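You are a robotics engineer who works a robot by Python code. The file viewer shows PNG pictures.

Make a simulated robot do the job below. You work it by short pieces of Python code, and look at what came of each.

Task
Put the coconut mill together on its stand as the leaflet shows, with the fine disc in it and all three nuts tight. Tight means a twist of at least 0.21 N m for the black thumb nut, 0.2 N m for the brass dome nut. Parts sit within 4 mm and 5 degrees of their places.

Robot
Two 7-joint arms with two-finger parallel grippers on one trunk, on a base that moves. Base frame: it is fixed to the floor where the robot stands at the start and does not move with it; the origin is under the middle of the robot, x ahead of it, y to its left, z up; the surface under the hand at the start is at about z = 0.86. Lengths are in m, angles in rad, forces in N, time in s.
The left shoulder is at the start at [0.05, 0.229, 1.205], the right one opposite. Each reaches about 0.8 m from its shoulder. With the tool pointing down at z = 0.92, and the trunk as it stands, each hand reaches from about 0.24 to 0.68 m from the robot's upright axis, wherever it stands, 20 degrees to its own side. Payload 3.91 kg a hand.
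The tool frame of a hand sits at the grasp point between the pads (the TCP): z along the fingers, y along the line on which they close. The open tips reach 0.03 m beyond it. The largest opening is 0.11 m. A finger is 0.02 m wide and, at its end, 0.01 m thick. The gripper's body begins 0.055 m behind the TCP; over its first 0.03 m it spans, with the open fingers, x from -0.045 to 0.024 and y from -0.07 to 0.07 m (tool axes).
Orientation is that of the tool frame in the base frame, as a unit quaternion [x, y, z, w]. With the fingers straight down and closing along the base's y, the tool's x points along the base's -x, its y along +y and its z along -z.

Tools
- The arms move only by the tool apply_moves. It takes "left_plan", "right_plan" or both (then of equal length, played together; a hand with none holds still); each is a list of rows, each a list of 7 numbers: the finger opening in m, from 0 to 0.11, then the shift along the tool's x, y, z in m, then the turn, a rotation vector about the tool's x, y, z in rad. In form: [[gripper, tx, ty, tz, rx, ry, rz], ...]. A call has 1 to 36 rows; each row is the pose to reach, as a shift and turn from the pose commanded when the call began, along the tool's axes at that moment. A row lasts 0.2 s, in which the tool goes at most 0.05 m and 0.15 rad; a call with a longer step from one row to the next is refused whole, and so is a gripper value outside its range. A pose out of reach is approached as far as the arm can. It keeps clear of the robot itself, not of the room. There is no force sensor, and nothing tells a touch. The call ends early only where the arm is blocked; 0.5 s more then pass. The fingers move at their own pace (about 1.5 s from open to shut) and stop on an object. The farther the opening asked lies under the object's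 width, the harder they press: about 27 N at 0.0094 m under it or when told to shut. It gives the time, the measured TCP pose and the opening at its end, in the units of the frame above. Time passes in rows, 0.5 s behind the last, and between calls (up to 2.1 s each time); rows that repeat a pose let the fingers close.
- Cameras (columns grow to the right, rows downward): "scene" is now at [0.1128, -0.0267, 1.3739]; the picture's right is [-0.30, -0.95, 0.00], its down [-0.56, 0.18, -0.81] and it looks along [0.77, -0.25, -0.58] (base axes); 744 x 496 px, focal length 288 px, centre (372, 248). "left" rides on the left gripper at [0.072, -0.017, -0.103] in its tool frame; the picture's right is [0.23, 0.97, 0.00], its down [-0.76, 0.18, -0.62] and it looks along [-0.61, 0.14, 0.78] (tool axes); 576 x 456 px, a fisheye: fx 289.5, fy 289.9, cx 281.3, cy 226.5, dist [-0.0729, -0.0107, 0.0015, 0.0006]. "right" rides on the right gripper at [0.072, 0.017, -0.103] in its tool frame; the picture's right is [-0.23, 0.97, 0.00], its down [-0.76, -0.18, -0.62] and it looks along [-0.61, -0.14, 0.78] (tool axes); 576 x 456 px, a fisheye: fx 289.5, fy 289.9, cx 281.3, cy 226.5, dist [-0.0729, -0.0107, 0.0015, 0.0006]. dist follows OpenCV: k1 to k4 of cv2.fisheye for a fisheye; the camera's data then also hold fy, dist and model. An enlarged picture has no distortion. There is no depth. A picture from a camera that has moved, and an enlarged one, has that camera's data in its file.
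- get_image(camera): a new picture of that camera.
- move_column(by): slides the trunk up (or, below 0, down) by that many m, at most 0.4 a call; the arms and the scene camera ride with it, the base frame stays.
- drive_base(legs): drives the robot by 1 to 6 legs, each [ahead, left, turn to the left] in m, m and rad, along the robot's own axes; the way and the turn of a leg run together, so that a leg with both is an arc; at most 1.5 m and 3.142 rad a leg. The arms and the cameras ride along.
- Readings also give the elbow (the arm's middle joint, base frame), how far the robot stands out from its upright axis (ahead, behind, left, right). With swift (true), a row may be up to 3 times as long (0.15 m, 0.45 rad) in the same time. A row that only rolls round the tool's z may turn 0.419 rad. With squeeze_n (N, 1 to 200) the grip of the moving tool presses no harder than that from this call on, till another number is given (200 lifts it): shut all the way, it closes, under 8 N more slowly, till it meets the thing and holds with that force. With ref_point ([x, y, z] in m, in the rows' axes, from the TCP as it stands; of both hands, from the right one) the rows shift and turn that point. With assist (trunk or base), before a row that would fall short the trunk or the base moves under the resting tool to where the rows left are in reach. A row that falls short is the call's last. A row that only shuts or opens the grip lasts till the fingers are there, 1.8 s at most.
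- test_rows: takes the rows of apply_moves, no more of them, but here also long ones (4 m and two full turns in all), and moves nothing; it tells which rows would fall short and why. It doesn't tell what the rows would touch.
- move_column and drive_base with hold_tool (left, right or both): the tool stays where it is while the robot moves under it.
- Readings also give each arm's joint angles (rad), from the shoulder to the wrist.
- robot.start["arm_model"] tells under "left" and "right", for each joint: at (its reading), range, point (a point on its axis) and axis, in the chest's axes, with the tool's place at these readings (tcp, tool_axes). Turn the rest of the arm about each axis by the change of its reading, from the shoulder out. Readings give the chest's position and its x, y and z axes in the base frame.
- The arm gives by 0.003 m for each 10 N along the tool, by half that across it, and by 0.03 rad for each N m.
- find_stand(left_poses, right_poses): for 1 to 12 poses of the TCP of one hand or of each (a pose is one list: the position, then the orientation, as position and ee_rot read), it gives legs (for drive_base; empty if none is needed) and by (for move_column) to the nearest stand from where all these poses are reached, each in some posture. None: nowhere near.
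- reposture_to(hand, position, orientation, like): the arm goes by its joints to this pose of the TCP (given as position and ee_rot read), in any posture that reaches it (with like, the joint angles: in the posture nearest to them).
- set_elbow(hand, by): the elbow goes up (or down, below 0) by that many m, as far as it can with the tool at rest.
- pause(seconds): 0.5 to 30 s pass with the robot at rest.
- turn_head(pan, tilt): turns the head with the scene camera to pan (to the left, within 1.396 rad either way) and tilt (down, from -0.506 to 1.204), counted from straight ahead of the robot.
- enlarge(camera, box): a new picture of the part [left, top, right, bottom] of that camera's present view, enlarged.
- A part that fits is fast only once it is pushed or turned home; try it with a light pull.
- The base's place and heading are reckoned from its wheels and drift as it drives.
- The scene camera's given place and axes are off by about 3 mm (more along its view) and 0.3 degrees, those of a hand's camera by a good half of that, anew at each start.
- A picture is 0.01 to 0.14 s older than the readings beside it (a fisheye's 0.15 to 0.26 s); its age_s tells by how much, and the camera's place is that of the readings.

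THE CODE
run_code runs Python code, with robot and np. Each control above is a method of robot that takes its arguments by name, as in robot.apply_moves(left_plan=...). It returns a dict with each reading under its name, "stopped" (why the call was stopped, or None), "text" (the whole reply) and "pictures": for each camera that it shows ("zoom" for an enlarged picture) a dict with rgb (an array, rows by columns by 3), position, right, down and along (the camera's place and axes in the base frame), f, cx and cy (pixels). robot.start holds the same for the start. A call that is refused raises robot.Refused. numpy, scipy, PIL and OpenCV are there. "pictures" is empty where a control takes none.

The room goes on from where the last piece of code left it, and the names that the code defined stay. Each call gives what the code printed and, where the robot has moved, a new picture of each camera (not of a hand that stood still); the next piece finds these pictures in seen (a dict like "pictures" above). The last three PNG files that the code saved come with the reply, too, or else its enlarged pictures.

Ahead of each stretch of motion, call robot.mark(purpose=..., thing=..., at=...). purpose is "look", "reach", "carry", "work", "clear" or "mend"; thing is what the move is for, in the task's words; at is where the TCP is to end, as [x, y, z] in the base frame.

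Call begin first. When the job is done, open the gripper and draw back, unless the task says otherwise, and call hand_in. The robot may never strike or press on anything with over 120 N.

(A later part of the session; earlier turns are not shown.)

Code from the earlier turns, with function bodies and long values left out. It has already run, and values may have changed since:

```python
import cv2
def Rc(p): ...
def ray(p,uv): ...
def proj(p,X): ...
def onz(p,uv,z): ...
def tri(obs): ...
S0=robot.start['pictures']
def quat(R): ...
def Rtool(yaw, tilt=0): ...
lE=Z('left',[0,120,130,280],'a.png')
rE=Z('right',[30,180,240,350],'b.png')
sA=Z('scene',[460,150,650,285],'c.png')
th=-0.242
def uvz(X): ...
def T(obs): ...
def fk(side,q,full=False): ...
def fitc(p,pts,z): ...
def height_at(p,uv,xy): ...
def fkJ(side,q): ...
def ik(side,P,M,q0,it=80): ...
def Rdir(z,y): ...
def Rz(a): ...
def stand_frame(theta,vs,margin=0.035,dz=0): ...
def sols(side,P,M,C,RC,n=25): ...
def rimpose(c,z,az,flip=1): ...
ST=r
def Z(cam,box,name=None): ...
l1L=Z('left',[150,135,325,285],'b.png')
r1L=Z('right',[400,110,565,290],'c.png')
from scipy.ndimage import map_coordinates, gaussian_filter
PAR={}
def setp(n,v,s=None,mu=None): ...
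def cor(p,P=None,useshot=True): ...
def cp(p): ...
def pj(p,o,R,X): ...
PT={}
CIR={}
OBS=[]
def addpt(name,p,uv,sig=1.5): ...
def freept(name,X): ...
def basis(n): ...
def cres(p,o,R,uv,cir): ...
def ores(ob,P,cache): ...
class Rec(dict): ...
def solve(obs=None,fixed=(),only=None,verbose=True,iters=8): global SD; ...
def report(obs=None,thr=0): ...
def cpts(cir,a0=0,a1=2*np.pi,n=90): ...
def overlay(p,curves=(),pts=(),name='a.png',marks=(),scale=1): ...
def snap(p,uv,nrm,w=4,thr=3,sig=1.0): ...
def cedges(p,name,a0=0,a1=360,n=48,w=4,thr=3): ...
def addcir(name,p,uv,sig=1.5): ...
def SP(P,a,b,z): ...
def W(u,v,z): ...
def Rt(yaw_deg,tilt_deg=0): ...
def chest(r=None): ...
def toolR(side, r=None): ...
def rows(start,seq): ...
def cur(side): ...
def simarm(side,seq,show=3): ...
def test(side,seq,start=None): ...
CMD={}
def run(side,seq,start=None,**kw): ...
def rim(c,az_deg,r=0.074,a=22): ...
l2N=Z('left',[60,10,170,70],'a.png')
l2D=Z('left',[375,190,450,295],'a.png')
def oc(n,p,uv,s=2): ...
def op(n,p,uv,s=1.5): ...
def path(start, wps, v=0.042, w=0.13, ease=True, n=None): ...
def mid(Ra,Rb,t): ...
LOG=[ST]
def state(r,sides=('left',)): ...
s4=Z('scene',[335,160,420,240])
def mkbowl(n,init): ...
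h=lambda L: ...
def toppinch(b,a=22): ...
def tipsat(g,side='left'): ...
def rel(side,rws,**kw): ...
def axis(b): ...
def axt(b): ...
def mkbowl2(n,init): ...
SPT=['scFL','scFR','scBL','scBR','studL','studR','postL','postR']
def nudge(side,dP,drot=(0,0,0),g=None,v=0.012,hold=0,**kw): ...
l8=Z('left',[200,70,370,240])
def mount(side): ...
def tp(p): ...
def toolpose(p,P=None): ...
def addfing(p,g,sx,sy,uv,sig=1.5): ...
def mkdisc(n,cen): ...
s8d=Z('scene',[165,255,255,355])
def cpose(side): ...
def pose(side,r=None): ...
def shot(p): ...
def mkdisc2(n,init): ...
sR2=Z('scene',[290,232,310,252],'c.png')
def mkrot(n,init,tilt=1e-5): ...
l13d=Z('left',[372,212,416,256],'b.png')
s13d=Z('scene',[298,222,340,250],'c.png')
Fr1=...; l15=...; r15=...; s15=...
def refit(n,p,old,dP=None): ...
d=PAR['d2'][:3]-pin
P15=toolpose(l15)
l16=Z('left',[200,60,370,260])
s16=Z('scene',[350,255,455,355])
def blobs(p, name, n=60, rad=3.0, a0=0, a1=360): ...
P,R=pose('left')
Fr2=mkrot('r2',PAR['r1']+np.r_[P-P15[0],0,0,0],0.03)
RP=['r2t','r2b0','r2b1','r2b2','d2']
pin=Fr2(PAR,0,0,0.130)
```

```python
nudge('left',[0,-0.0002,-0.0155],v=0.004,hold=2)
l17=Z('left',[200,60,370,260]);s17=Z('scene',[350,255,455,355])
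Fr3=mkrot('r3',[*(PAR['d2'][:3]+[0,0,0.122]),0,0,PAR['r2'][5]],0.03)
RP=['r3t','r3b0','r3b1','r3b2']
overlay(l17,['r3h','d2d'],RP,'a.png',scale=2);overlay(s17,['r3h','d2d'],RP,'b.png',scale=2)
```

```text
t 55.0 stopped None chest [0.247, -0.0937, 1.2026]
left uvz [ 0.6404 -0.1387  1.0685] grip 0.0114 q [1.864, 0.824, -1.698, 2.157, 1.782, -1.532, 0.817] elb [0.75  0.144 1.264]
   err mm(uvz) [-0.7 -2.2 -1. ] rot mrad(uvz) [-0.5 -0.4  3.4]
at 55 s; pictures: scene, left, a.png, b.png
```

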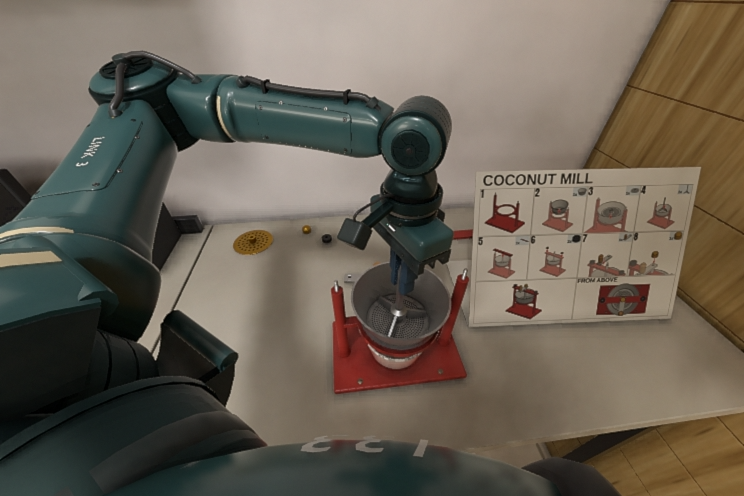

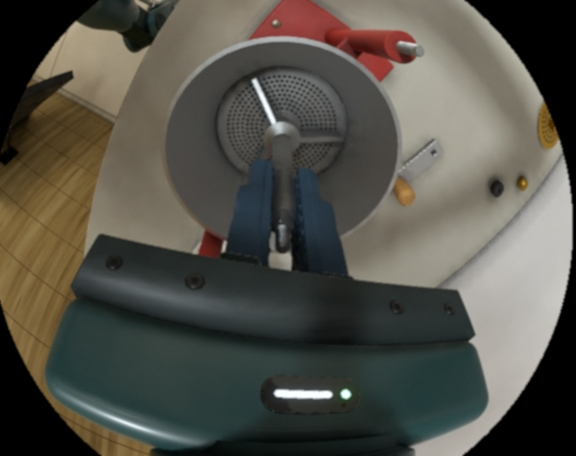

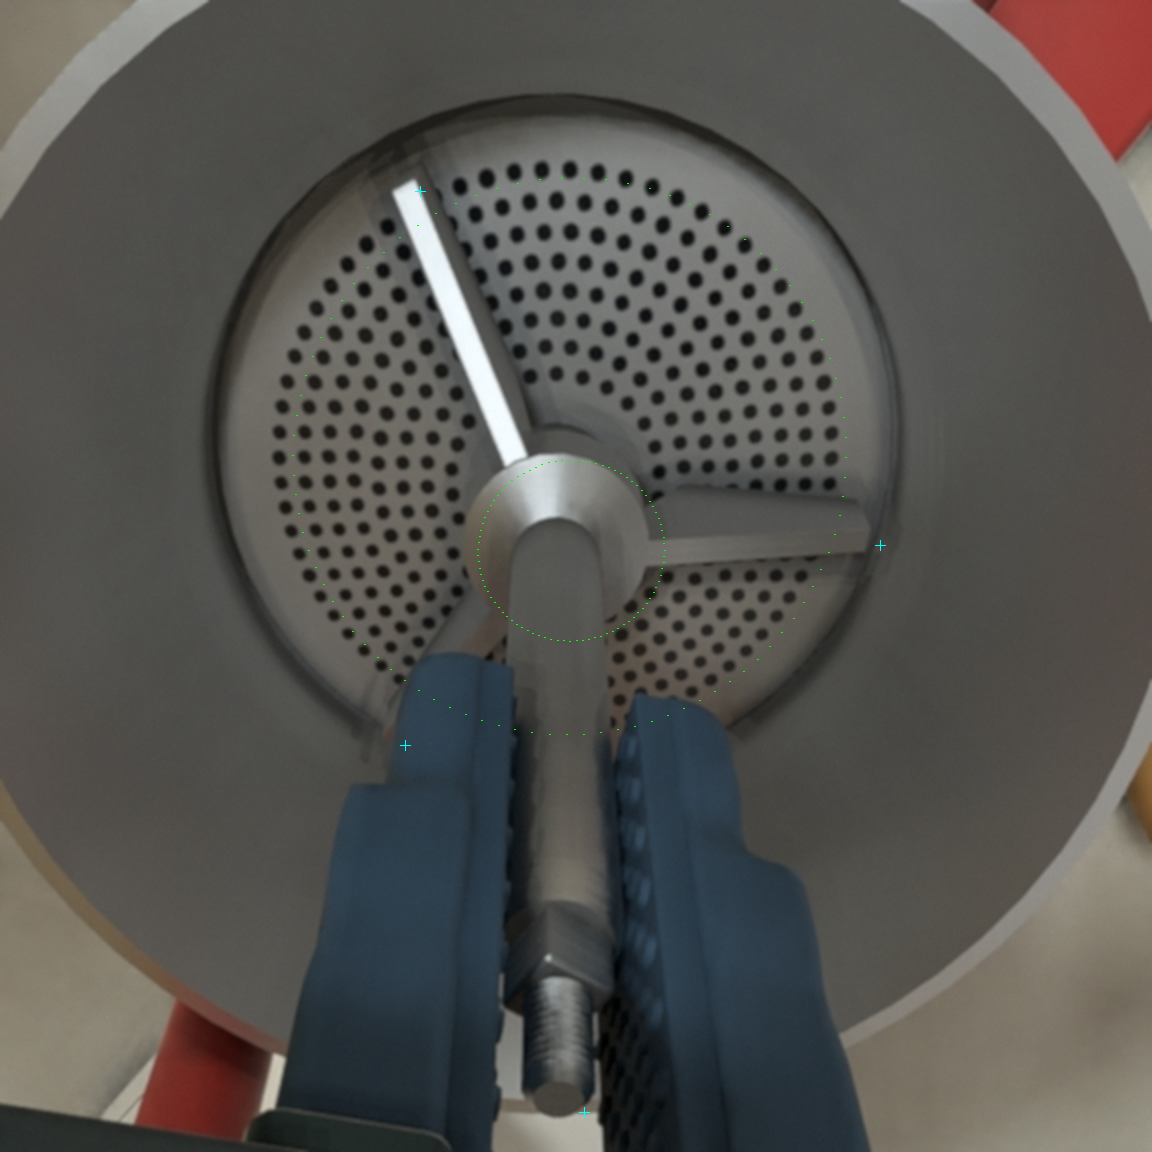

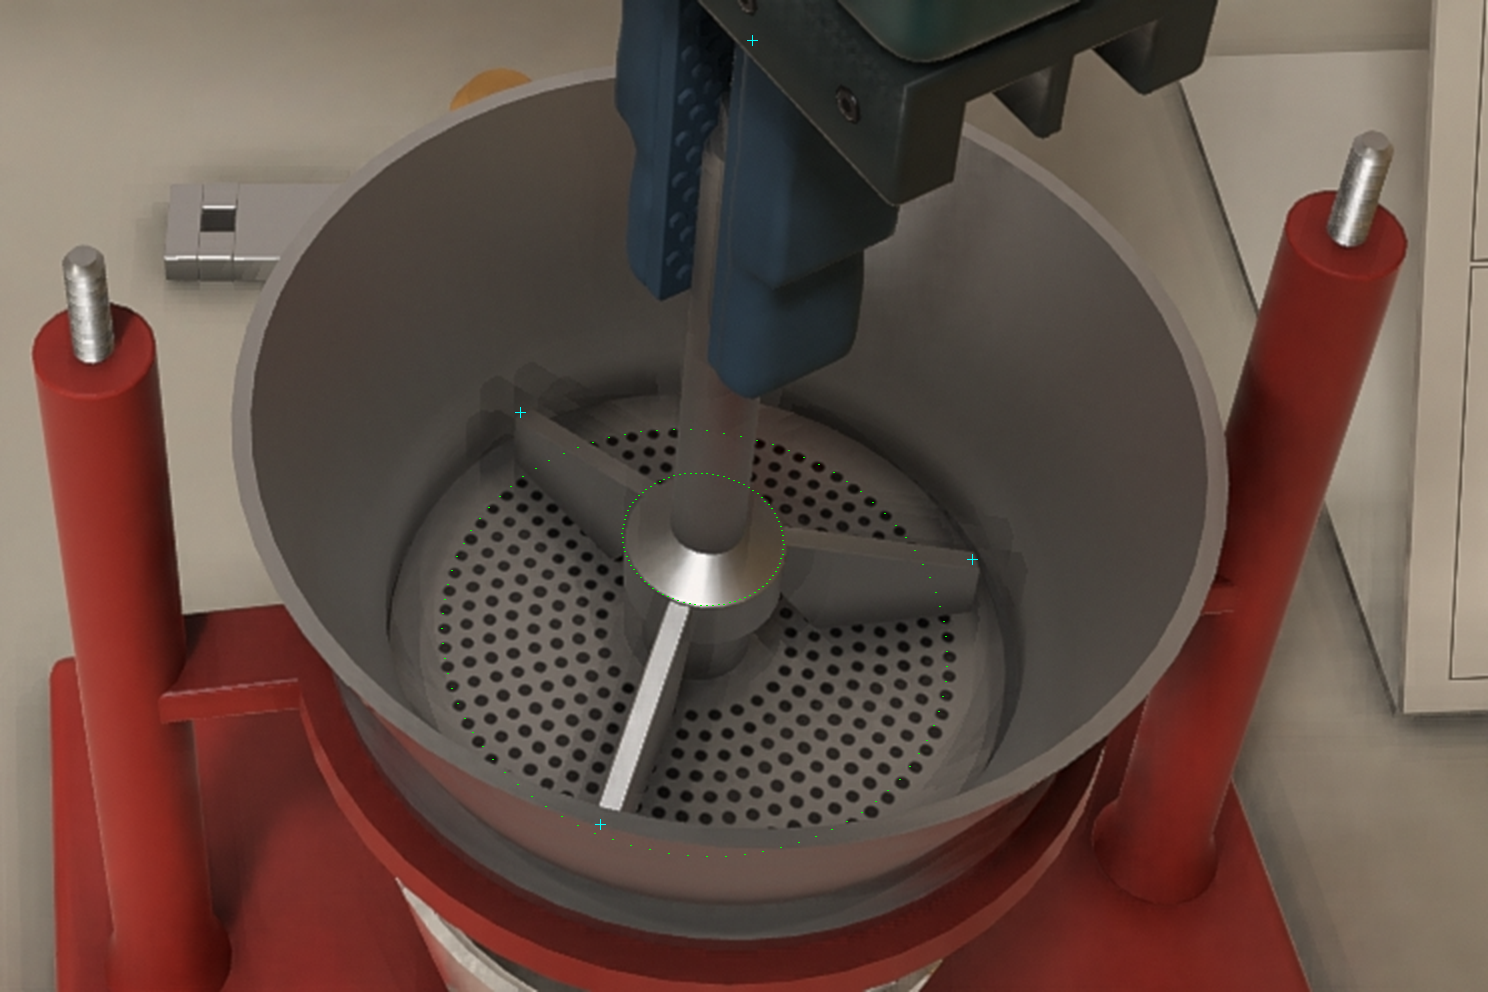

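```python
l17h=Z('left',[80,5,200,90],'a.png')
r17=robot.get_image(camera='right')['pictures']['right'];r17['cam']='right'
r17a=Z('right',[30,0,330,240],'b.png')
s17f=robot.get_image(camera='scene')['pictures']['scene'];s17f['cam']='scene'
s17L=Z('scene',[440,150,744,460],'c.png')
```

```text
at 55 s; pictures: a.png, b.png, c.png
```

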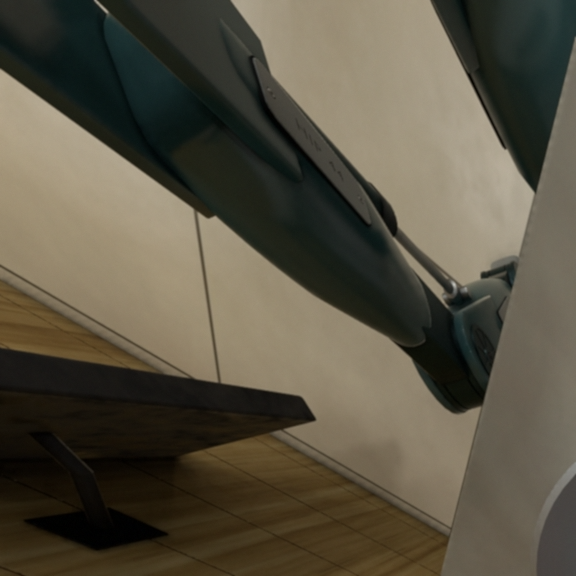

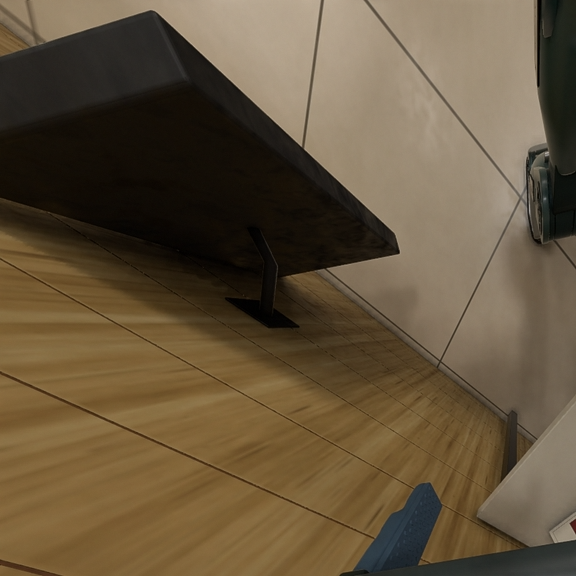

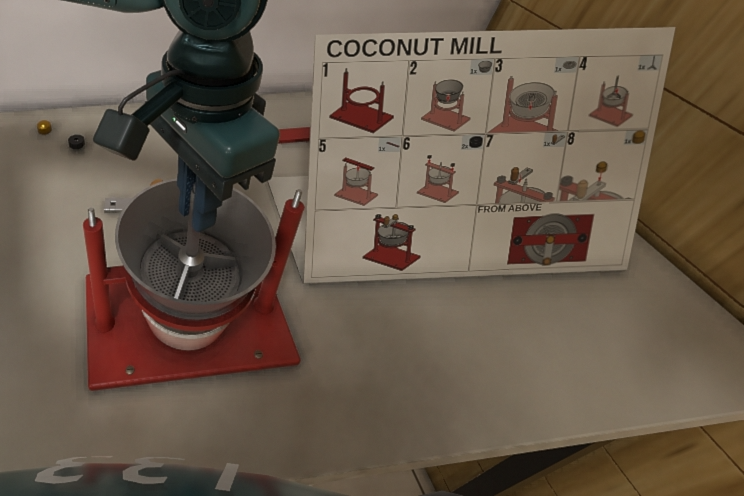

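```python
def Tc(o): 
    X,e=tri([(cp(p),uv) for p,uv in o]);return uvz(X).round(3),e
print('TV low corner back',Tc([(l17h,(315,420)),(r17a,(399,253))]))
print('TV low corner front',Tc([(l17h,(302,397)),(r17a,(394,234))]))
print('wall plate',Tc([(l17h,(105,525)),(r17a,(267,315))]))
print('arm',Tc([(l17h,(40,433)),(r17a,(254,229))]))
print('TV low far corner',Tc([(l17h,(180,457)),(r17a,(280,277))]))
X=tri([(cp(l17h),(302,397)),(cp(r17a),(394,234))])[0];print('TV top corner',uvz(height_at(cp(r17a),(154,11),X)))
print('floor/wall',[uvz(onz(cp(r17a),uv,0)).round(3) for uv in[(330,272),(440,365),(510,412)]],'leg foot',uvz(onz(cp(r17a),(513,413),0)))
print('table corner',uvz(onz(cp(r17a),(477,515),0.858)),'edge',uvz(onz(cp(s17L),(743,415),0.858)),uvz(onz(cp(s17L),(415,467),0.858)),uvz(onz(cp(l17h),(443,575),0.858)),uvz(onz(cp(l17h),(575,40),0.858)))
print('leaflet TL',Tc([(s17L,(316,34)),(lE:=dict(lE,cam='left',base='base0'),(170,543))]),'TR',Tc([(s17L,(675,27)),(sA,(682,38)),(rE,(132,381))]))
print('BL',Tc([(s17L,(305,281)),(sA,(55,461)),(rE,(562,153)),(l1L,(457,91))]),'BR',Tc([(s17L,(627,268)),(sA,(640,464)),(rE,(246,132))]))
print('TL2',Tc([(s17L,(316,34)),(r1L,(522,305))]))
C,RC=chest()
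o,d=ray(cp(l17h),(575,40));print(uvz(o))
```

```text
TV low corner back (array([-0.041, -0.525,  0.297]), [0.35, 0.35])
TV low corner front (array([-0.068, -0.498,  0.289]), [0.26, 0.26])
wall plate (array([-0.164, -0.796,  0.553]), [2.25, 2.25])
arm (array([-0.19 , -0.651,  0.562]), [0.05, 0.05])
TV low far corner (array([-0.315, -0.799,  0.276]), [2.25, 2.25])
TV top corner [-0.0702 -0.4686  0.854 ]
floor/wall [array([-0.339, -0.759,  0.   ]), array([ 0.131, -0.778,  0.   ]), array([ 0.509, -0.745,  0.   ])] leg foot [ 0.5238 -0.7393  0.    ]
table corner [ 0.4661 -0.7818  0.858 ] edge [ 0.4658 -0.6783  0.858 ] [ 0.4661 -0.3239  0.858 ] [ 0.4726 -0.312   0.858 ] [0.4726 0.0115 0.858 ]
leaflet TL (array([ 0.826, -0.31 ,  1.12 ]), [0.63, 0.63]) TR (array([ 0.784, -0.724,  1.122]), [1.14, 0.81, 1.38])
BL (array([ 0.669, -0.294,  0.863]), [2.02, 0.73, 2.02, 0.79]) BR (array([ 0.637, -0.715,  0.861]), [1.08, 0.51, 1.22])
TL2 (array([ 0.82 , -0.307,  1.123]), [0.28, 0.28])
[ 0.5965 -0.0769  1.171 ]
at 55 s; pictures: none, as the robot has not moved
```

```python
l17w=Z('left',[20,0,200,150],'a.png');print(l17w['f'])
r17w=Z('right',[200,0,480,100],'b.png');print(r17w['f'])
print(ST['stands out'],[r_['stands out'] for r_ in LOG[::4]])
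```

```text
309.1
225.1
[0.428, 0.295, 0.504, 0.534] [[0.651, 0.295, 0.513, 0.534], [0.708, 0.295, 0.464, 0.534], [0.489, 0.295, 0.554, 0.534], [0.428, 0.295, 0.577, 0.534], [0.428, 0.295, 0.505, 0.535], [0.45, 0.295, 0.59, 0.534]]
at 55 s; pictures: a.png, b.png
```

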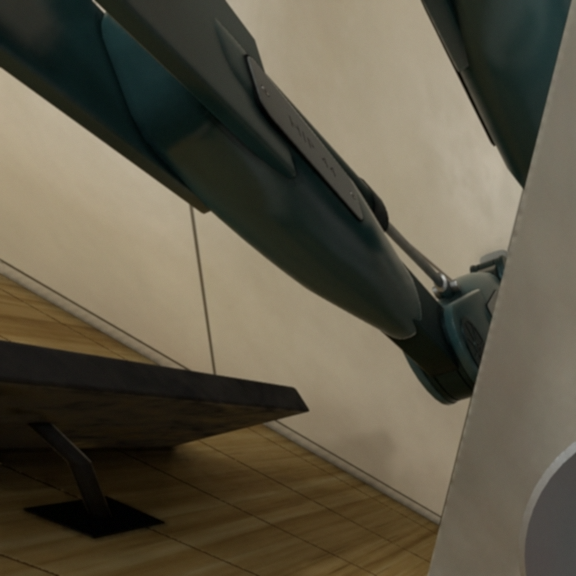

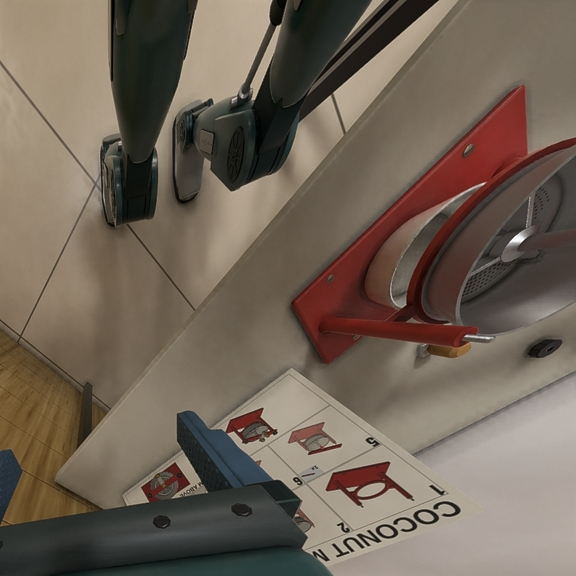

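```python
Cb=np.array([0.2468,-0.0946,0]);RB=Rz(-0.9243)
for uv in [(430,345),(330,305),(215,215),(100,140),(0,70),(232,0),(262,58),(390,200)]:
    o,d=ray(cp(l17h),uv);o=RB.T@(o-Cb);d=RB.T@d
    print(uv,(o+d*(-0.135-o[1])/d[1]).round(3))
for uv in [(432,0),(505,148),(535,190)]:
    o,d=ray(cp(l17h),uv);o=RB.T@(o-Cb);d=RB.T@d
    print('left thigh',uv,o.round(3),[(o+d*(z-o[2])/d[2]).round(3) for z in(0.6,0.7,0.8)])
addcir('d2d',l17,h([(570,170),(460,186),(366,244),(302,332),(279,432),(300,554),(363,650),(711,680),(776,615),(831,484),(823,383),(781,287),(702,212)]),1)
addpt('r3t',l17,h((557,1098)),1.5);addpt('r3b2',l17,h((404,185)));addpt('r3b1',l17,h((866,538)))
addcir('r3h',l17,h([(462,545),(495,473),(556,453),(618,477),(649,545),(625,606),(485,603)]));addpt('r3s2',l17,h((548,958)),2)
addcir('r3h',s17,h([(623,538),(640,579),(708,607),(763,588),(786,545),(768,500),(650,488)]))
addpt('r3b0',s17,h((977,564)));addpt('r3b1',s17,h((520,415)))
addcir('d2d',s17,blobs(s17,'d2d'),1.2)
for n,uv in dict(studL=(84,255),studR=(1373,139)).items(): addpt(n,s17,h(uv),1.2)
solve(iters=7,verbose=False);print(PAR['r3'],uvz(PAR['r3'][:3]-PAR['r2'][:3]),uvz(Fr3(PAR,0,0,0.122)-PAR['d2'][:3]))
```

```text
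(430, 345) [ 0.114 -0.135  0.535]
(330, 305) [ 0.106 -0.135  0.69 ]
(215, 215) [ 0.071 -0.135  0.756]
(100, 140) [ 0.058 -0.135  0.806]
(0, 70) [ 0.048 -0.135  0.834]
(232, 0) [-0.11  -0.135  0.559]
(262, 58) [-0.081 -0.135  0.562]
(390, 200) [-0.041 -0.135  0.436]
left thigh (432, 0) [0.287 0.176 1.171] [array([-0.038,  0.05 ,  0.6  ]), array([0.019, 0.072, 0.7  ]), array([0.076, 0.094, 0.8  ])]
left thigh (505, 148) [0.287 0.176 1.171] [array([0.039, 0.068, 0.6  ]), array([0.082, 0.087, 0.7  ]), array([0.126, 0.106, 0.8  ])]
left thigh (535, 190) [0.287 0.176 1.171] [array([0.068, 0.084, 0.6  ]), array([0.106, 0.1  , 0.7  ]), array([0.145, 0.116, 0.8  ])]
[ 0.5902 -0.287   1.0932 -0.0026  0.0028 -1.8094] [-0.0005  0.     -0.0143] [ 0.0001 -0.      0.0001]
at 55 s; pictures: none, as the robot has not moved
```

```python
S0s=dict(S0['scene'],cam='scene',base='base0')
def vline(obs):
    A=np.zeros((2,2));b=np.zeros(2)
    for p,uv in obs:
        o,d=ray(cp(p),uv);d=d[:2]/np.linalg.norm(d[:2]);M=np.eye(2)-np.outer(d,d);A+=M;b+=M@o[:2]
    X=np.linalg.solve(A,b);return uvz(np.r_[X,0])
print('corner',vline([(s17L,(500,2)),(s17L,(487,29)),(l2N,(5,294)),(l2N,(120,317)),(S0s,(600,92)),(S0s,(583,157))]))
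print('corner',vline([(s17L,(500,2)),(s17L,(487,29)),(l2N,(5,294)),(l2N,(120,317))]))
print('back edge',[uvz(onz(cp(p),uv,0.858)).round(4) for p,uv in[(l13d,(255,575)),(l13d,(575,418)),(s4,h((0,715))),(s4,h((1487,613)))]])
# hand's back box in tool frame from two scene pictures
def toolray(p,hp,uv):
    o,d=ray(cp(p),uv);Pt,Rt_=toolpose(hp);return Rt_.T@(o-Pt),Rt_.T@d
for uv in [(878,222),(765,5),(770,277)]:
    o,d=toolray(s8d,l8,h(uv));print('box',[(o+d*(y-o[1])/d[1]).round(3) for y in(-0.03,0,0.03)])
for uv in [(830,440),(540,578),(778,350),(480,490)]:
    o,d=toolray(s8d,l8,h(uv));print('body',[(o+d*(y-o[1])/d[1]).round(3) for y in(-0.07,)])
Fd=[(l13d,(291,311)),(sR2,(481,40))]
print('dome',Tc(Fd))
```

```text
corner [ 1.1048 -0.8182  0.    ]
corner [ 1.0993 -0.8032  0.    ]
back edge [array([1.0918, 0.0041, 0.858 ]), array([1.0931, 0.0621, 0.858 ]), array([1.0905, 0.0121, 0.858 ]), array([ 1.0873, -0.3573,  0.858 ])]
box [array([-0.044, -0.03 , -0.074]), array([-0.044,  0.   , -0.048]), array([-0.044,  0.03 , -0.022])]
box [array([-0.044, -0.03 , -0.126]), array([-0.044,  0.   , -0.103]), array([-0.044,  0.03 , -0.081])]
box [array([-0.026, -0.03 , -0.072]), array([-0.024,  0.   , -0.046]), array([-0.023,  0.03 , -0.02 ])]
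body [array([-0.024, -0.07 , -0.07 ])]
body [array([ 0.02, -0.07, -0.07])]
body [array([-0.023, -0.07 , -0.093])]
body [array([ 0.02 , -0.07 , -0.092])]
dome (array([1.029, 0.04 , 0.869]), [0.14, 0.14])
at 55 s; pictures: none, as the robot has not moved
```

```python
freept('dome',W(1.029,0.04,0.869))
st=CMD['left'];Pu=st[0]+[0,0,0.07];Rdm=Rt(0,0);Pdm=W(1.029,0.04,0.8905)
seqA=[(st[0],st[1],0.03)]*2+path((st[0],st[1],0.03),[(Pu,st[1],0.03)],v=0.03)
seqB=path((Pu,st[1],0.03),[(W(0.78,-0.07,1.135),mid(st[1],Rdm,0.4),0.04),(W(0.995,0.03,1.0),Rdm,0.04),(Pdm+[0,0,0.035],Rdm,0.04,0.025)])
simarm('left',seqB+[(Pdm,Rdm,0.04)]);test('left',seqA+seqB+[(Pdm,Rdm,0.04)],st);
```

```text
0 [ 0.66  -0.128  1.139] [ 1.99  0.86 -1.62  2.07  1.94 -1.67  0.78] elb [0.74  0.16  1.291] wr [ 0.659 -0.127  1.329] 
3 [ 0.765 -0.077  1.136] [ 1.99  1.05 -1.69  1.88  1.84 -1.74  0.76] elb [0.731 0.217 1.269] wr [ 0.765 -0.076  1.326] 
6 [ 0.871 -0.026  1.104] [ 1.92  1.13 -1.75  1.58  1.72 -1.7   0.68] elb [0.728 0.235 1.251] wr [ 0.871 -0.025  1.294] 
9 [0.967 0.019 1.032] [ 1.76  1.07 -1.82  1.17  1.69 -1.54  0.63] elb [0.738 0.214 1.23 ] wr [0.967 0.019 1.222] 
12 [1.015 0.036 0.967] [ 1.59  0.93 -1.82  0.8   1.75 -1.41  0.54] elb [0.751 0.172 1.202] wr [1.015 0.036 1.157] 
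15 [1.029 0.04  0.925] [ 1.48  0.84 -1.81  0.6   1.79 -1.35  0.43] elb [0.754 0.144 1.178] wr [1.029 0.04  1.115] 
16 [1.029 0.04  0.89 ] [ 1.39  0.79 -1.8   0.5   1.82 -1.29  0.38] elb [0.752 0.13  1.158] wr [1.029 0.04  1.081] 
23 rows: every row is in reach
at 55 s; pictures: scene
```

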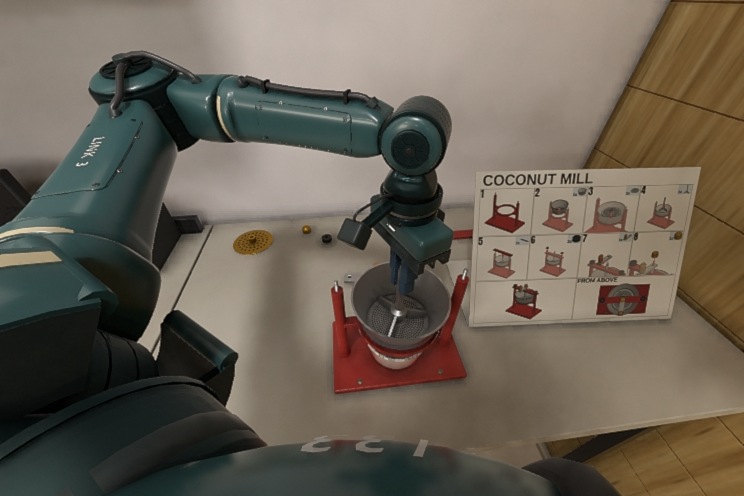

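```python
def poly(p,pts,z):
    X=np.array([onz(cp(p),u,z) for u in pts]);A=np.c_[2*X[:,:2],np.ones(len(X))];s=np.linalg.lstsq(A,(X[:,:2]**2).sum(1),rcond=None)[0];c=s[:2]
    return uvz(np.r_[c,z]),np.sqrt(s[2]+c@c),(np.degrees(np.arctan2(*(X[:,:2]-c).T[::-1])-th)%360).round(0)
print(poly(l13d,[(236,366),(210,340),(211,306),(235,274),(275,253),(320,248),(357,261),(374,285),(371,316)],0.869))
print(poly(l13d,[(186,268),(205,232),(240,205),(286,198),(323,208)],0.858))
print(poly(l2D,[(215,490),(217,475),(238,459),(272,451),(315,456),(343,475),(355,500)],0.869),poly(l2D,[(217,432),(238,415),(274,408),(311,414),(340,434)],0.858))
print('nut1',poly(l2D,[(160,151),(186,114),(239,99),(296,109),(331,144),(332,190),(300,227),(247,240),(194,229),(161,195)],0.8725))
print('nut1 bottom',poly(l2D,[(159,122),(187,87),(237,71),(293,81),(327,116)],0.858))
```

```text
(array([1.0288, 0.0402, 0.869 ]), np.float64(0.01250743390785371), array([291., 256., 223., 192., 162., 132., 101.,  72.,  43.]))
(array([1.0268, 0.0406, 0.858 ]), np.float64(0.01175094184775459), array([239., 202., 169., 135., 103.]))
(array([1.0278, 0.042 , 0.869 ]), np.float64(0.012358265714314538), array([309., 291., 263., 233., 198., 168., 137.])) (array([1.0272, 0.041 , 0.858 ]), np.float64(0.012631392690454747), array([287., 259., 228., 197., 166.]))
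nut1 (array([ 0.9764, -0.0152,  0.8725]), np.float64(0.013961704210413192), array([294., 260., 226., 189., 154., 117.,  81.,  45.,   9., 332.]))
nut1 bottom (array([ 0.9781, -0.0138,  0.858 ]), np.float64(0.014231631658608112), array([294., 260., 225., 188., 152.]))
at 55 s; pictures: none, as the robot has not moved
```

```python
robot.mark(purpose='clear',thing='rotor',at=Pu.tolist())
run('left',seqA,start=st)
l18=Z('left',[200,40,370,240]);s18=Z('scene',[350,240,455,355])
robot.mark(purpose='reach',thing='brass dome nut',at=Pdm.tolist())
run('left',seqB+seqB[-1:]*2,start=CMD['left'])
l19=Z('left',[225,110,345,230]);s19=Z('scene',[280,190,345,250]);s19m=Z('scene',[325,230,480,395])
overlay(l19,[],['dome']+tipsat(0.042),'a.png',scale=2);overlay(s19,[],['dome','nut1']+tipsat(0.042),'b.png',scale=1);overlay(s19m,['r3h'],['r3t','r3b0','r3b1']+SPT,'c.png',scale=2)
```

```text
t 57.0 stopped None chest [0.2478, -0.0947, 1.2054]
left uvz [ 0.641  -0.1404  1.1372] grip 0.0306 q [1.977, 0.805, -1.609, 2.087, 1.939, -1.648, 0.792] elb [0.745 0.143 1.296]
   err mm(uvz) [-0.2 -3.9 -2.3] rot mrad(uvz) [-1.7  2.1  2.2]
t 60.7 stopped None chest [0.2474, -0.0943, 1.2071]
left uvz [1.0303 0.0397 0.9236] grip 0.0407 q [1.452, 0.829, -1.766, 0.585, 1.759, -1.353, 0.428] elb [0.753 0.143 1.178]
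   err mm(uvz) [ 1.3 -0.3 -1.9] rot mrad(uvz) [ 4.8 -1.3  3.7]
at 61 s; pictures: scene, left, a.png, b.png, c.png
```

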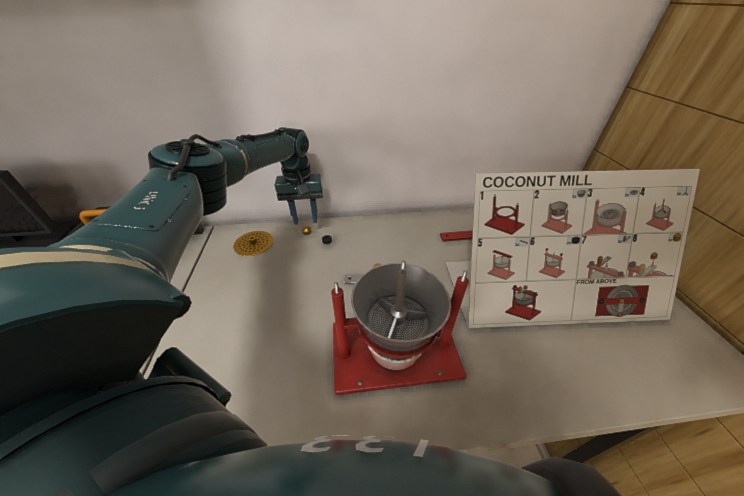

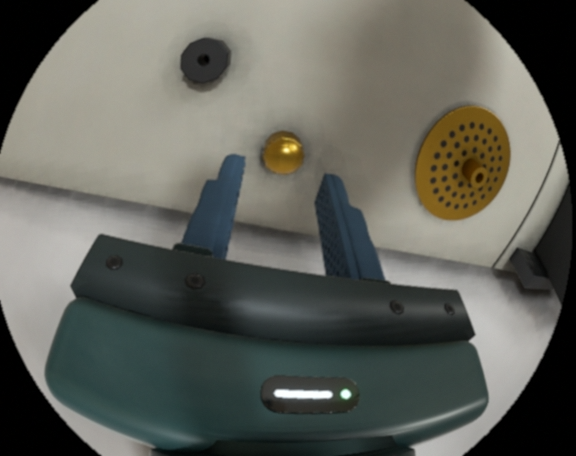

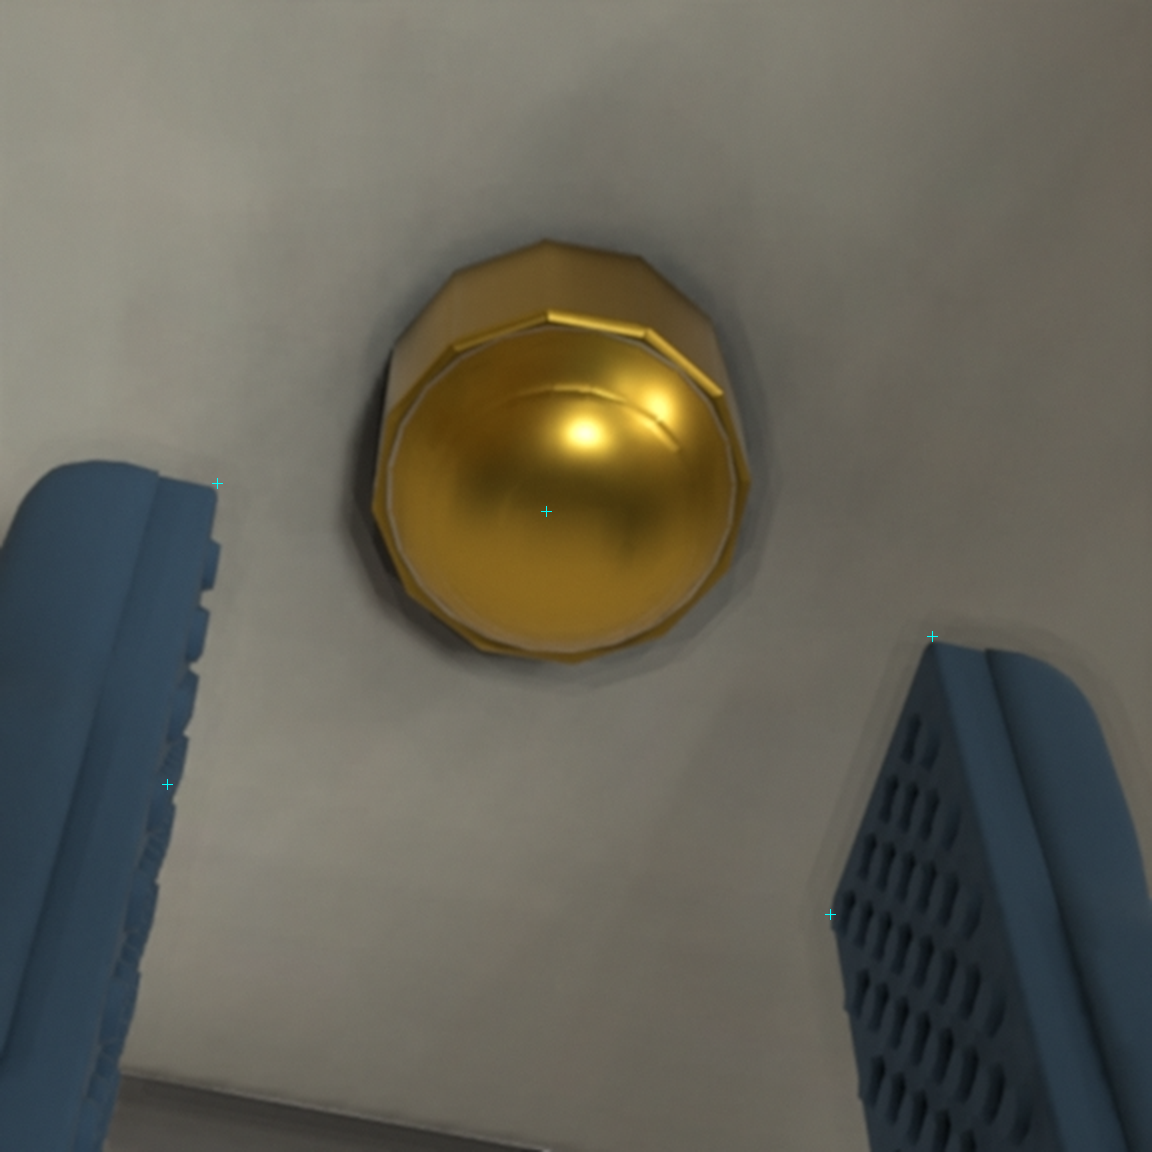

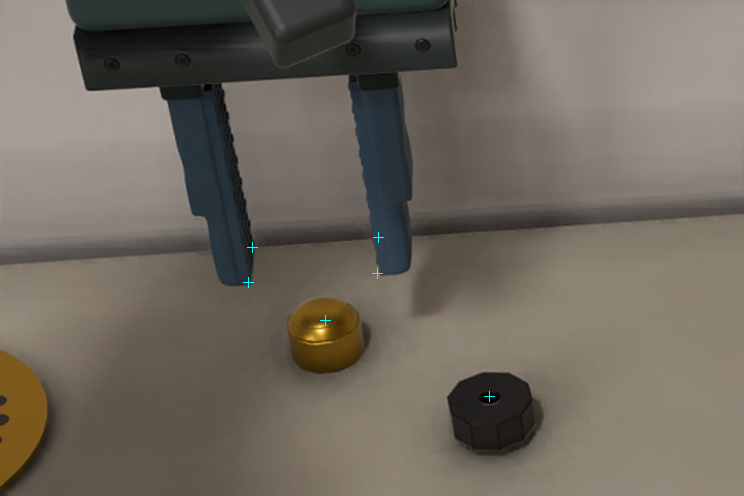

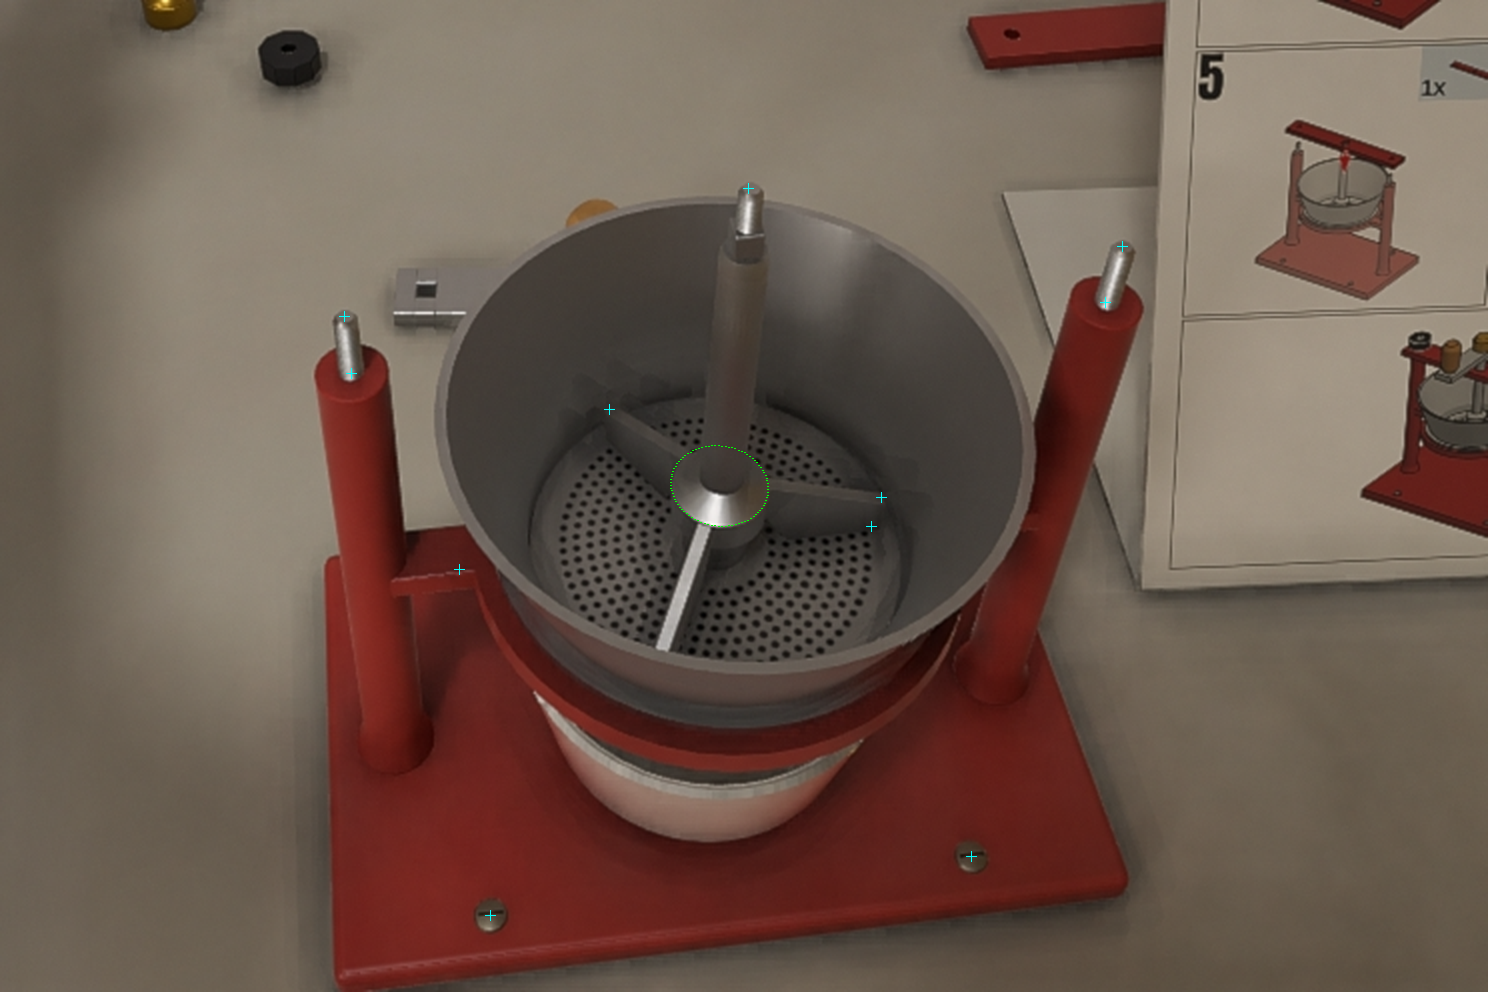

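```python
setp('domedim',[0.0123,0.012]);setp('nutdim',[0.014,0.0145,0.003])
def mknut(n,init,dim,N,tilt=1e-4):
    setp(n,init,np.array([1,1,1,tilt,tilt,10.]))
    def F(P,a,b,d):
        q=P[n];e1,e2,e3=basis(axt(q));c,s=np.cos(q[5]),np.sin(q[5]);return q[:3]+(c*a-s*b)*e1+(s*a+c*b)*e2-d*e3
    PT[n+'c']=lambda P:F(P,0,0,0);PT[n+'cb']=lambda P:F(P,0,0,P[dim][1])
    for k in range(N):
        PT[n+'t%d'%k]=lambda P,k=k:F(P,P[dim][0]*np.cos(k*2*np.pi/N),P[dim][0]*np.sin(k*2*np.pi/N),0)
        PT[n+'b%d'%k]=lambda P,k=k:F(P,P[dim][0]*np.cos(k*2*np.pi/N),P[dim][0]*np.sin(k*2*np.pi/N),P[dim][1])
    NUTN[n]=N;return F
NUTN={}
def addv(n,kind,p,uvs,sig=1.5,shift=(0,0)):
    q=cp(p);A=np.array([proj(q,PT[n+kind+'%d'%k](PAR)) for k in range(NUTN[n])])+shift
    for uv in uvs: addpt(n+kind+'%d'%np.argmin(np.linalg.norm(A-uv,axis=1)),p,uv,sig)
def nutpts(n): return [n+k+'%d'%i for k in'tb' for i in range(NUTN[n])]+[n+'c']
mknut('dm0',[*W(1.029,0.04,0.870),0,0,th+np.radians(14)],'domedim',12)
sh=h((561,488))-proj(cp(l19),PAR['dm0'][:3])
addv('dm0','t',l19,h([(549,312),(650,330),(724,393),(750,485),(728,571),(661,636),(573,661),(481,650),(408,593),(372,507),(389,415),(453,346)]),1.5,sh)
addv('dm0','b',l19,h([(546,241),(640,257),(709,317),(455,272),(393,349)]),1.5,sh)
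addv('dm0','t',l13d,[(236,366),(210,340),(211,306),(235,274),(275,253),(320,248),(357,261),(374,285),(371,316)],3)
addv('dm0','b',l13d,[(186,268),(205,232),(240,205),(286,198),(323,208)],3)
addv('dm0','b',s19,[(304,369),(323,373),(342,370),(356,362)],2)
addv('dm0','t',s19,[(287,328),(361,318)],2.5)
addpt('nut1',s19,(490,397))
l19n=Z('left',[170,25,240,100],'a.png')
for n,uv in dict(scFL=(490,915),scFR=(971,856),studL=(345,317),studR=(1122,246)).items(): addpt(n,s19m,h(uv),1.2)
addfing(l19,0.04,1,-1,h((217,489)));addfing(l19,0.04,1,1,h((932,642)));addfing(l19,0.04,-1,1,h((832,918)),2)
solve(iters=7,verbose=False);report([o for o in OBS if o[1].startswith('dm0')],1.5)
for k in('dm0','domedim','fing','cam_left'):print(k,PAR[k],SD[k]*1000)
Pt,Rt_=toolpose(l19);print('dome top in tool',Rt_.T@(PAR['dm0'][:3]-Pt),uvz(Pt),np.degrees(PAR['dm0'][5]-th))
```

```text
p dm0b8 left 1269 n 2 rms px 2.67 [ 1.3 -3.5]
p dm0t9 left 2149 n 2 rms px 1.51 [-2.1 -0.2]
p dm0t8 left 2149 n 2 rms px 2.80 [1.7 3.6]
p dm0t7 left 2149 n 2 rms px 4.75 [-0.3  6.7]
p dm0t6 left 2149 n 2 rms px 5.56 [-3.1  7.2]
p dm0t5 left 2149 n 2 rms px 4.85 [-4.9  4.8]
p dm0t4 left 2149 n 2 rms px 3.72 [-5.1  1.2]
p dm0t3 left 2149 n 2 rms px 3.15 [-3.4 -2.8]
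p dm0t2 left 2149 n 2 rms px 2.38 [ 1.2 -3.1]
p dm0t1 left 2149 n 2 rms px 2.93 [ 3.3 -2.6]
p dm0b7 left 2149 n 2 rms px 5.31 [ 0.4 -7.5]
p dm0b6 left 2149 n 2 rms px 2.23 [ 1.7 -2.7]
p dm0b5 left 2149 n 2 rms px 2.62 [3.5 1.2]
p dm0b5 scene 2382 n 2 rms px 1.74 [-2.2 -1.1]
p dm0t3 scene 2382 n 2 rms px 1.56 [1.8 1.3]
p dm0t8 scene 2382 n 2 rms px 2.88 [-0.1  4.1]
dm0 [ 1.0075 -0.2071  0.8702 -0.      0.      0.0598] [1.2839 0.6399 1.5377 0.1    0.1    4.7728]
domedim [0.0125 0.0126] [0.1242 0.2558]
fing [0.0099 0.0009 0.0295] [0.1251 0.1507 0.3823]
cam_left [-0.0001 -0.0009 -0.0009 -0.0018 -0.0007  0.0015] [0.2251 0.3423 1.012  1.3899 1.4415 1.4113]
dome top in tool [0.0031 0.0006 0.0536] [1.0308 0.0395 0.9238] 17.294426329087667
at 61 s; pictures: a.png
```

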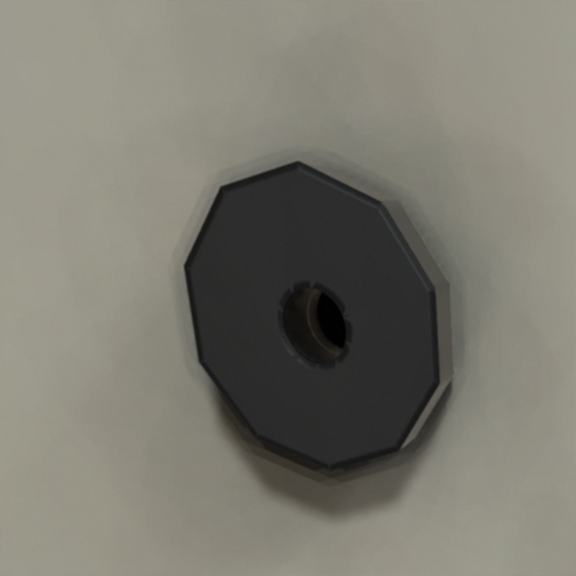

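```python
Pdm=PAR['dm0'][:3].copy();Pdm[2]=0.8576+0.0025+0.03;Rdm=Rt(2)
seq=path((Pt,Rt_,0.04),[(Pdm+[0,0,0.012],Rdm,0.034),(Pdm,Rdm,0.034)],v=0.010)
run('left',seq+seq[-1:]*2,start=(Pt,Rt_,0.04))
l20=Z('left',[225,120,345,240]);s20=Z('scene',[280,195,345,250])
overlay(l20,[],nutpts('dm0'),'a.png',scale=2);overlay(s20,[],['dm0c']+tipsat(0.036),'b.png',scale=1)
```

```text
t 62.6 stopped None chest [0.2474, -0.0942, 1.2071]
left uvz [1.0252 0.0407 0.8897] grip 0.0343 q [1.374, 0.808, -1.738, 0.543, 1.772, -1.295, 0.436] elb [0.751 0.136 1.16 ]
   err mm(uvz) [-2.6  0.3 -0.4] rot mrad(uvz) [-2.1  0.4  0.1]
at 63 s; pictures: scene, left, a.png, b.png
```

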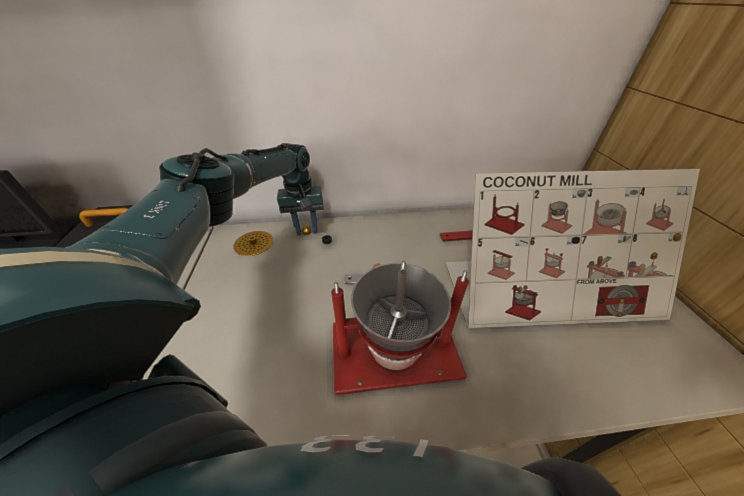

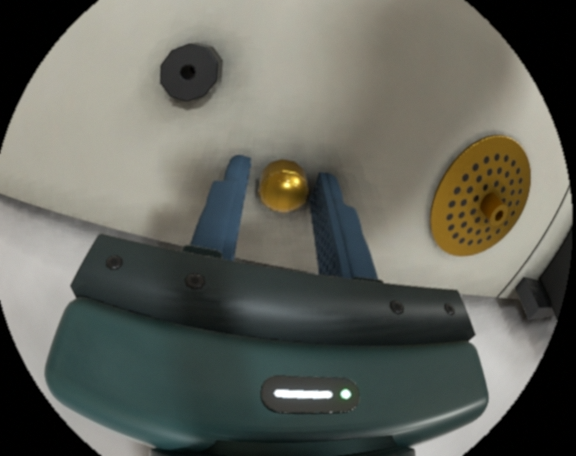

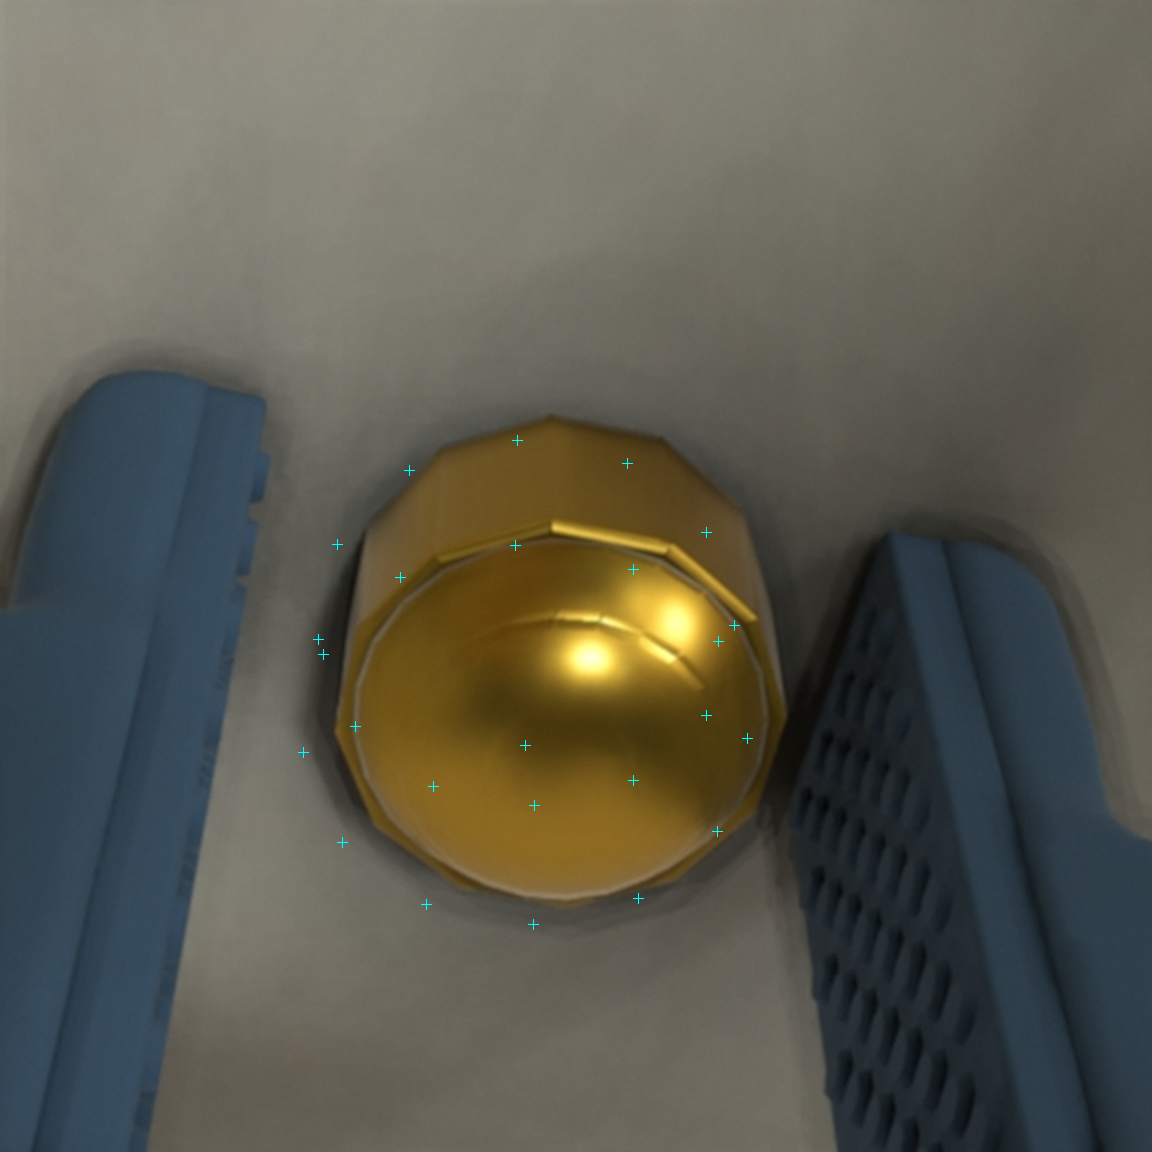

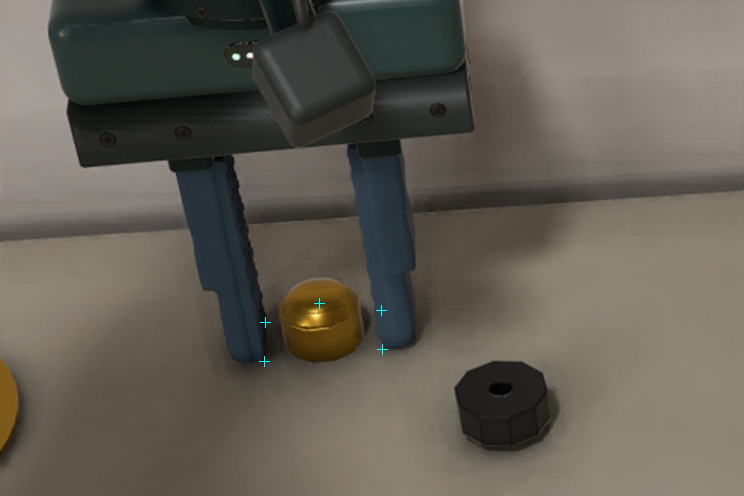

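```python
sh=h((561,720))-proj(cp(l20),PAR['dm0'][:3])
addv('dm0','t',l20,h([(553,522),(672,546),(758,618),(787,718),(755,810),(678,879),(572,906),(463,887),(374,821),(335,729),(356,632),(437,555)]),1.5,sh)
addv('dm0','b',l20,h([(553,416),(663,439),(743,509),(443,449),(369,525)]),1.5,sh)
addpt('nut1',s20,(501,388))
l20n=Z('left',[152,35,230,112]);mknut('n1',[*PAR['pt_nut1'],0,0,th+np.radians(9)],'nutdim',10)
addv('n1','t',l19n,[(298,162),(383,204),(435,290),(440,380),(402,447),(331,469),(259,438),(200,362),(184,266),(221,186)],2,np.array([315,324])-proj(cp(l19n),PAR['n1'][:3]));addpt('n1c',l19n,(316,324),2)
addv('n1','t',l2D,[(160,151),(186,114),(239,99),(296,109),(331,144),(332,190),(300,227),(247,240),(194,229),(161,195)],2);addv('n1','b',l2D,[(159,122),(187,87),(237,71),(293,81),(327,116)],2)
addv('n1','t',s13d,[(414,275),(440,242),(485,227),(534,229),(571,249),(579,280),(556,311),(509,326),(457,323),(422,306)],2.5);addv('n1','b',s13d,[(430,357),(464,376),(514,377),(562,360),(583,331)],2.5)
addpt('n1c',s19,(490,397));addpt('n1c',s20,(501,388))
solve(iters=7,verbose=False)
for k in('dm0','domedim','n1','nutdim'):print(k,PAR[k],SD[k]*1000)
Pt,Rt_=toolpose(l20);print('dome top in tool',Rt_.T@(PAR['dm0'][:3]-Pt),uvz(Pt),PAR[l20['_k']])
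overlay(l20n,[],nutpts('n1'),'a.png')
```

```text
dm0 [ 1.0062 -0.2065  0.8714  0.      0.      0.0617] [0.8146 0.4849 1.2017 0.1    0.1    3.4405]
domedim [0.0124 0.0125] [0.0826 0.1696]
n1 [ 0.9439 -0.2483  0.8731  0.     -0.     -0.0884] [0.6467 0.479  1.1167 0.1    0.1    3.9998]
nutdim [0.0139 0.0109 0.003 ] [    0.0651     0.256  10000.    ]
dome top in tool [-0.      0.0011  0.0182] [1.0264 0.0396 0.8896] [-0.0012  0.0006  0.0006 -0.0006 -0.001   0.0003]
at 63 s; pictures: a.png
```

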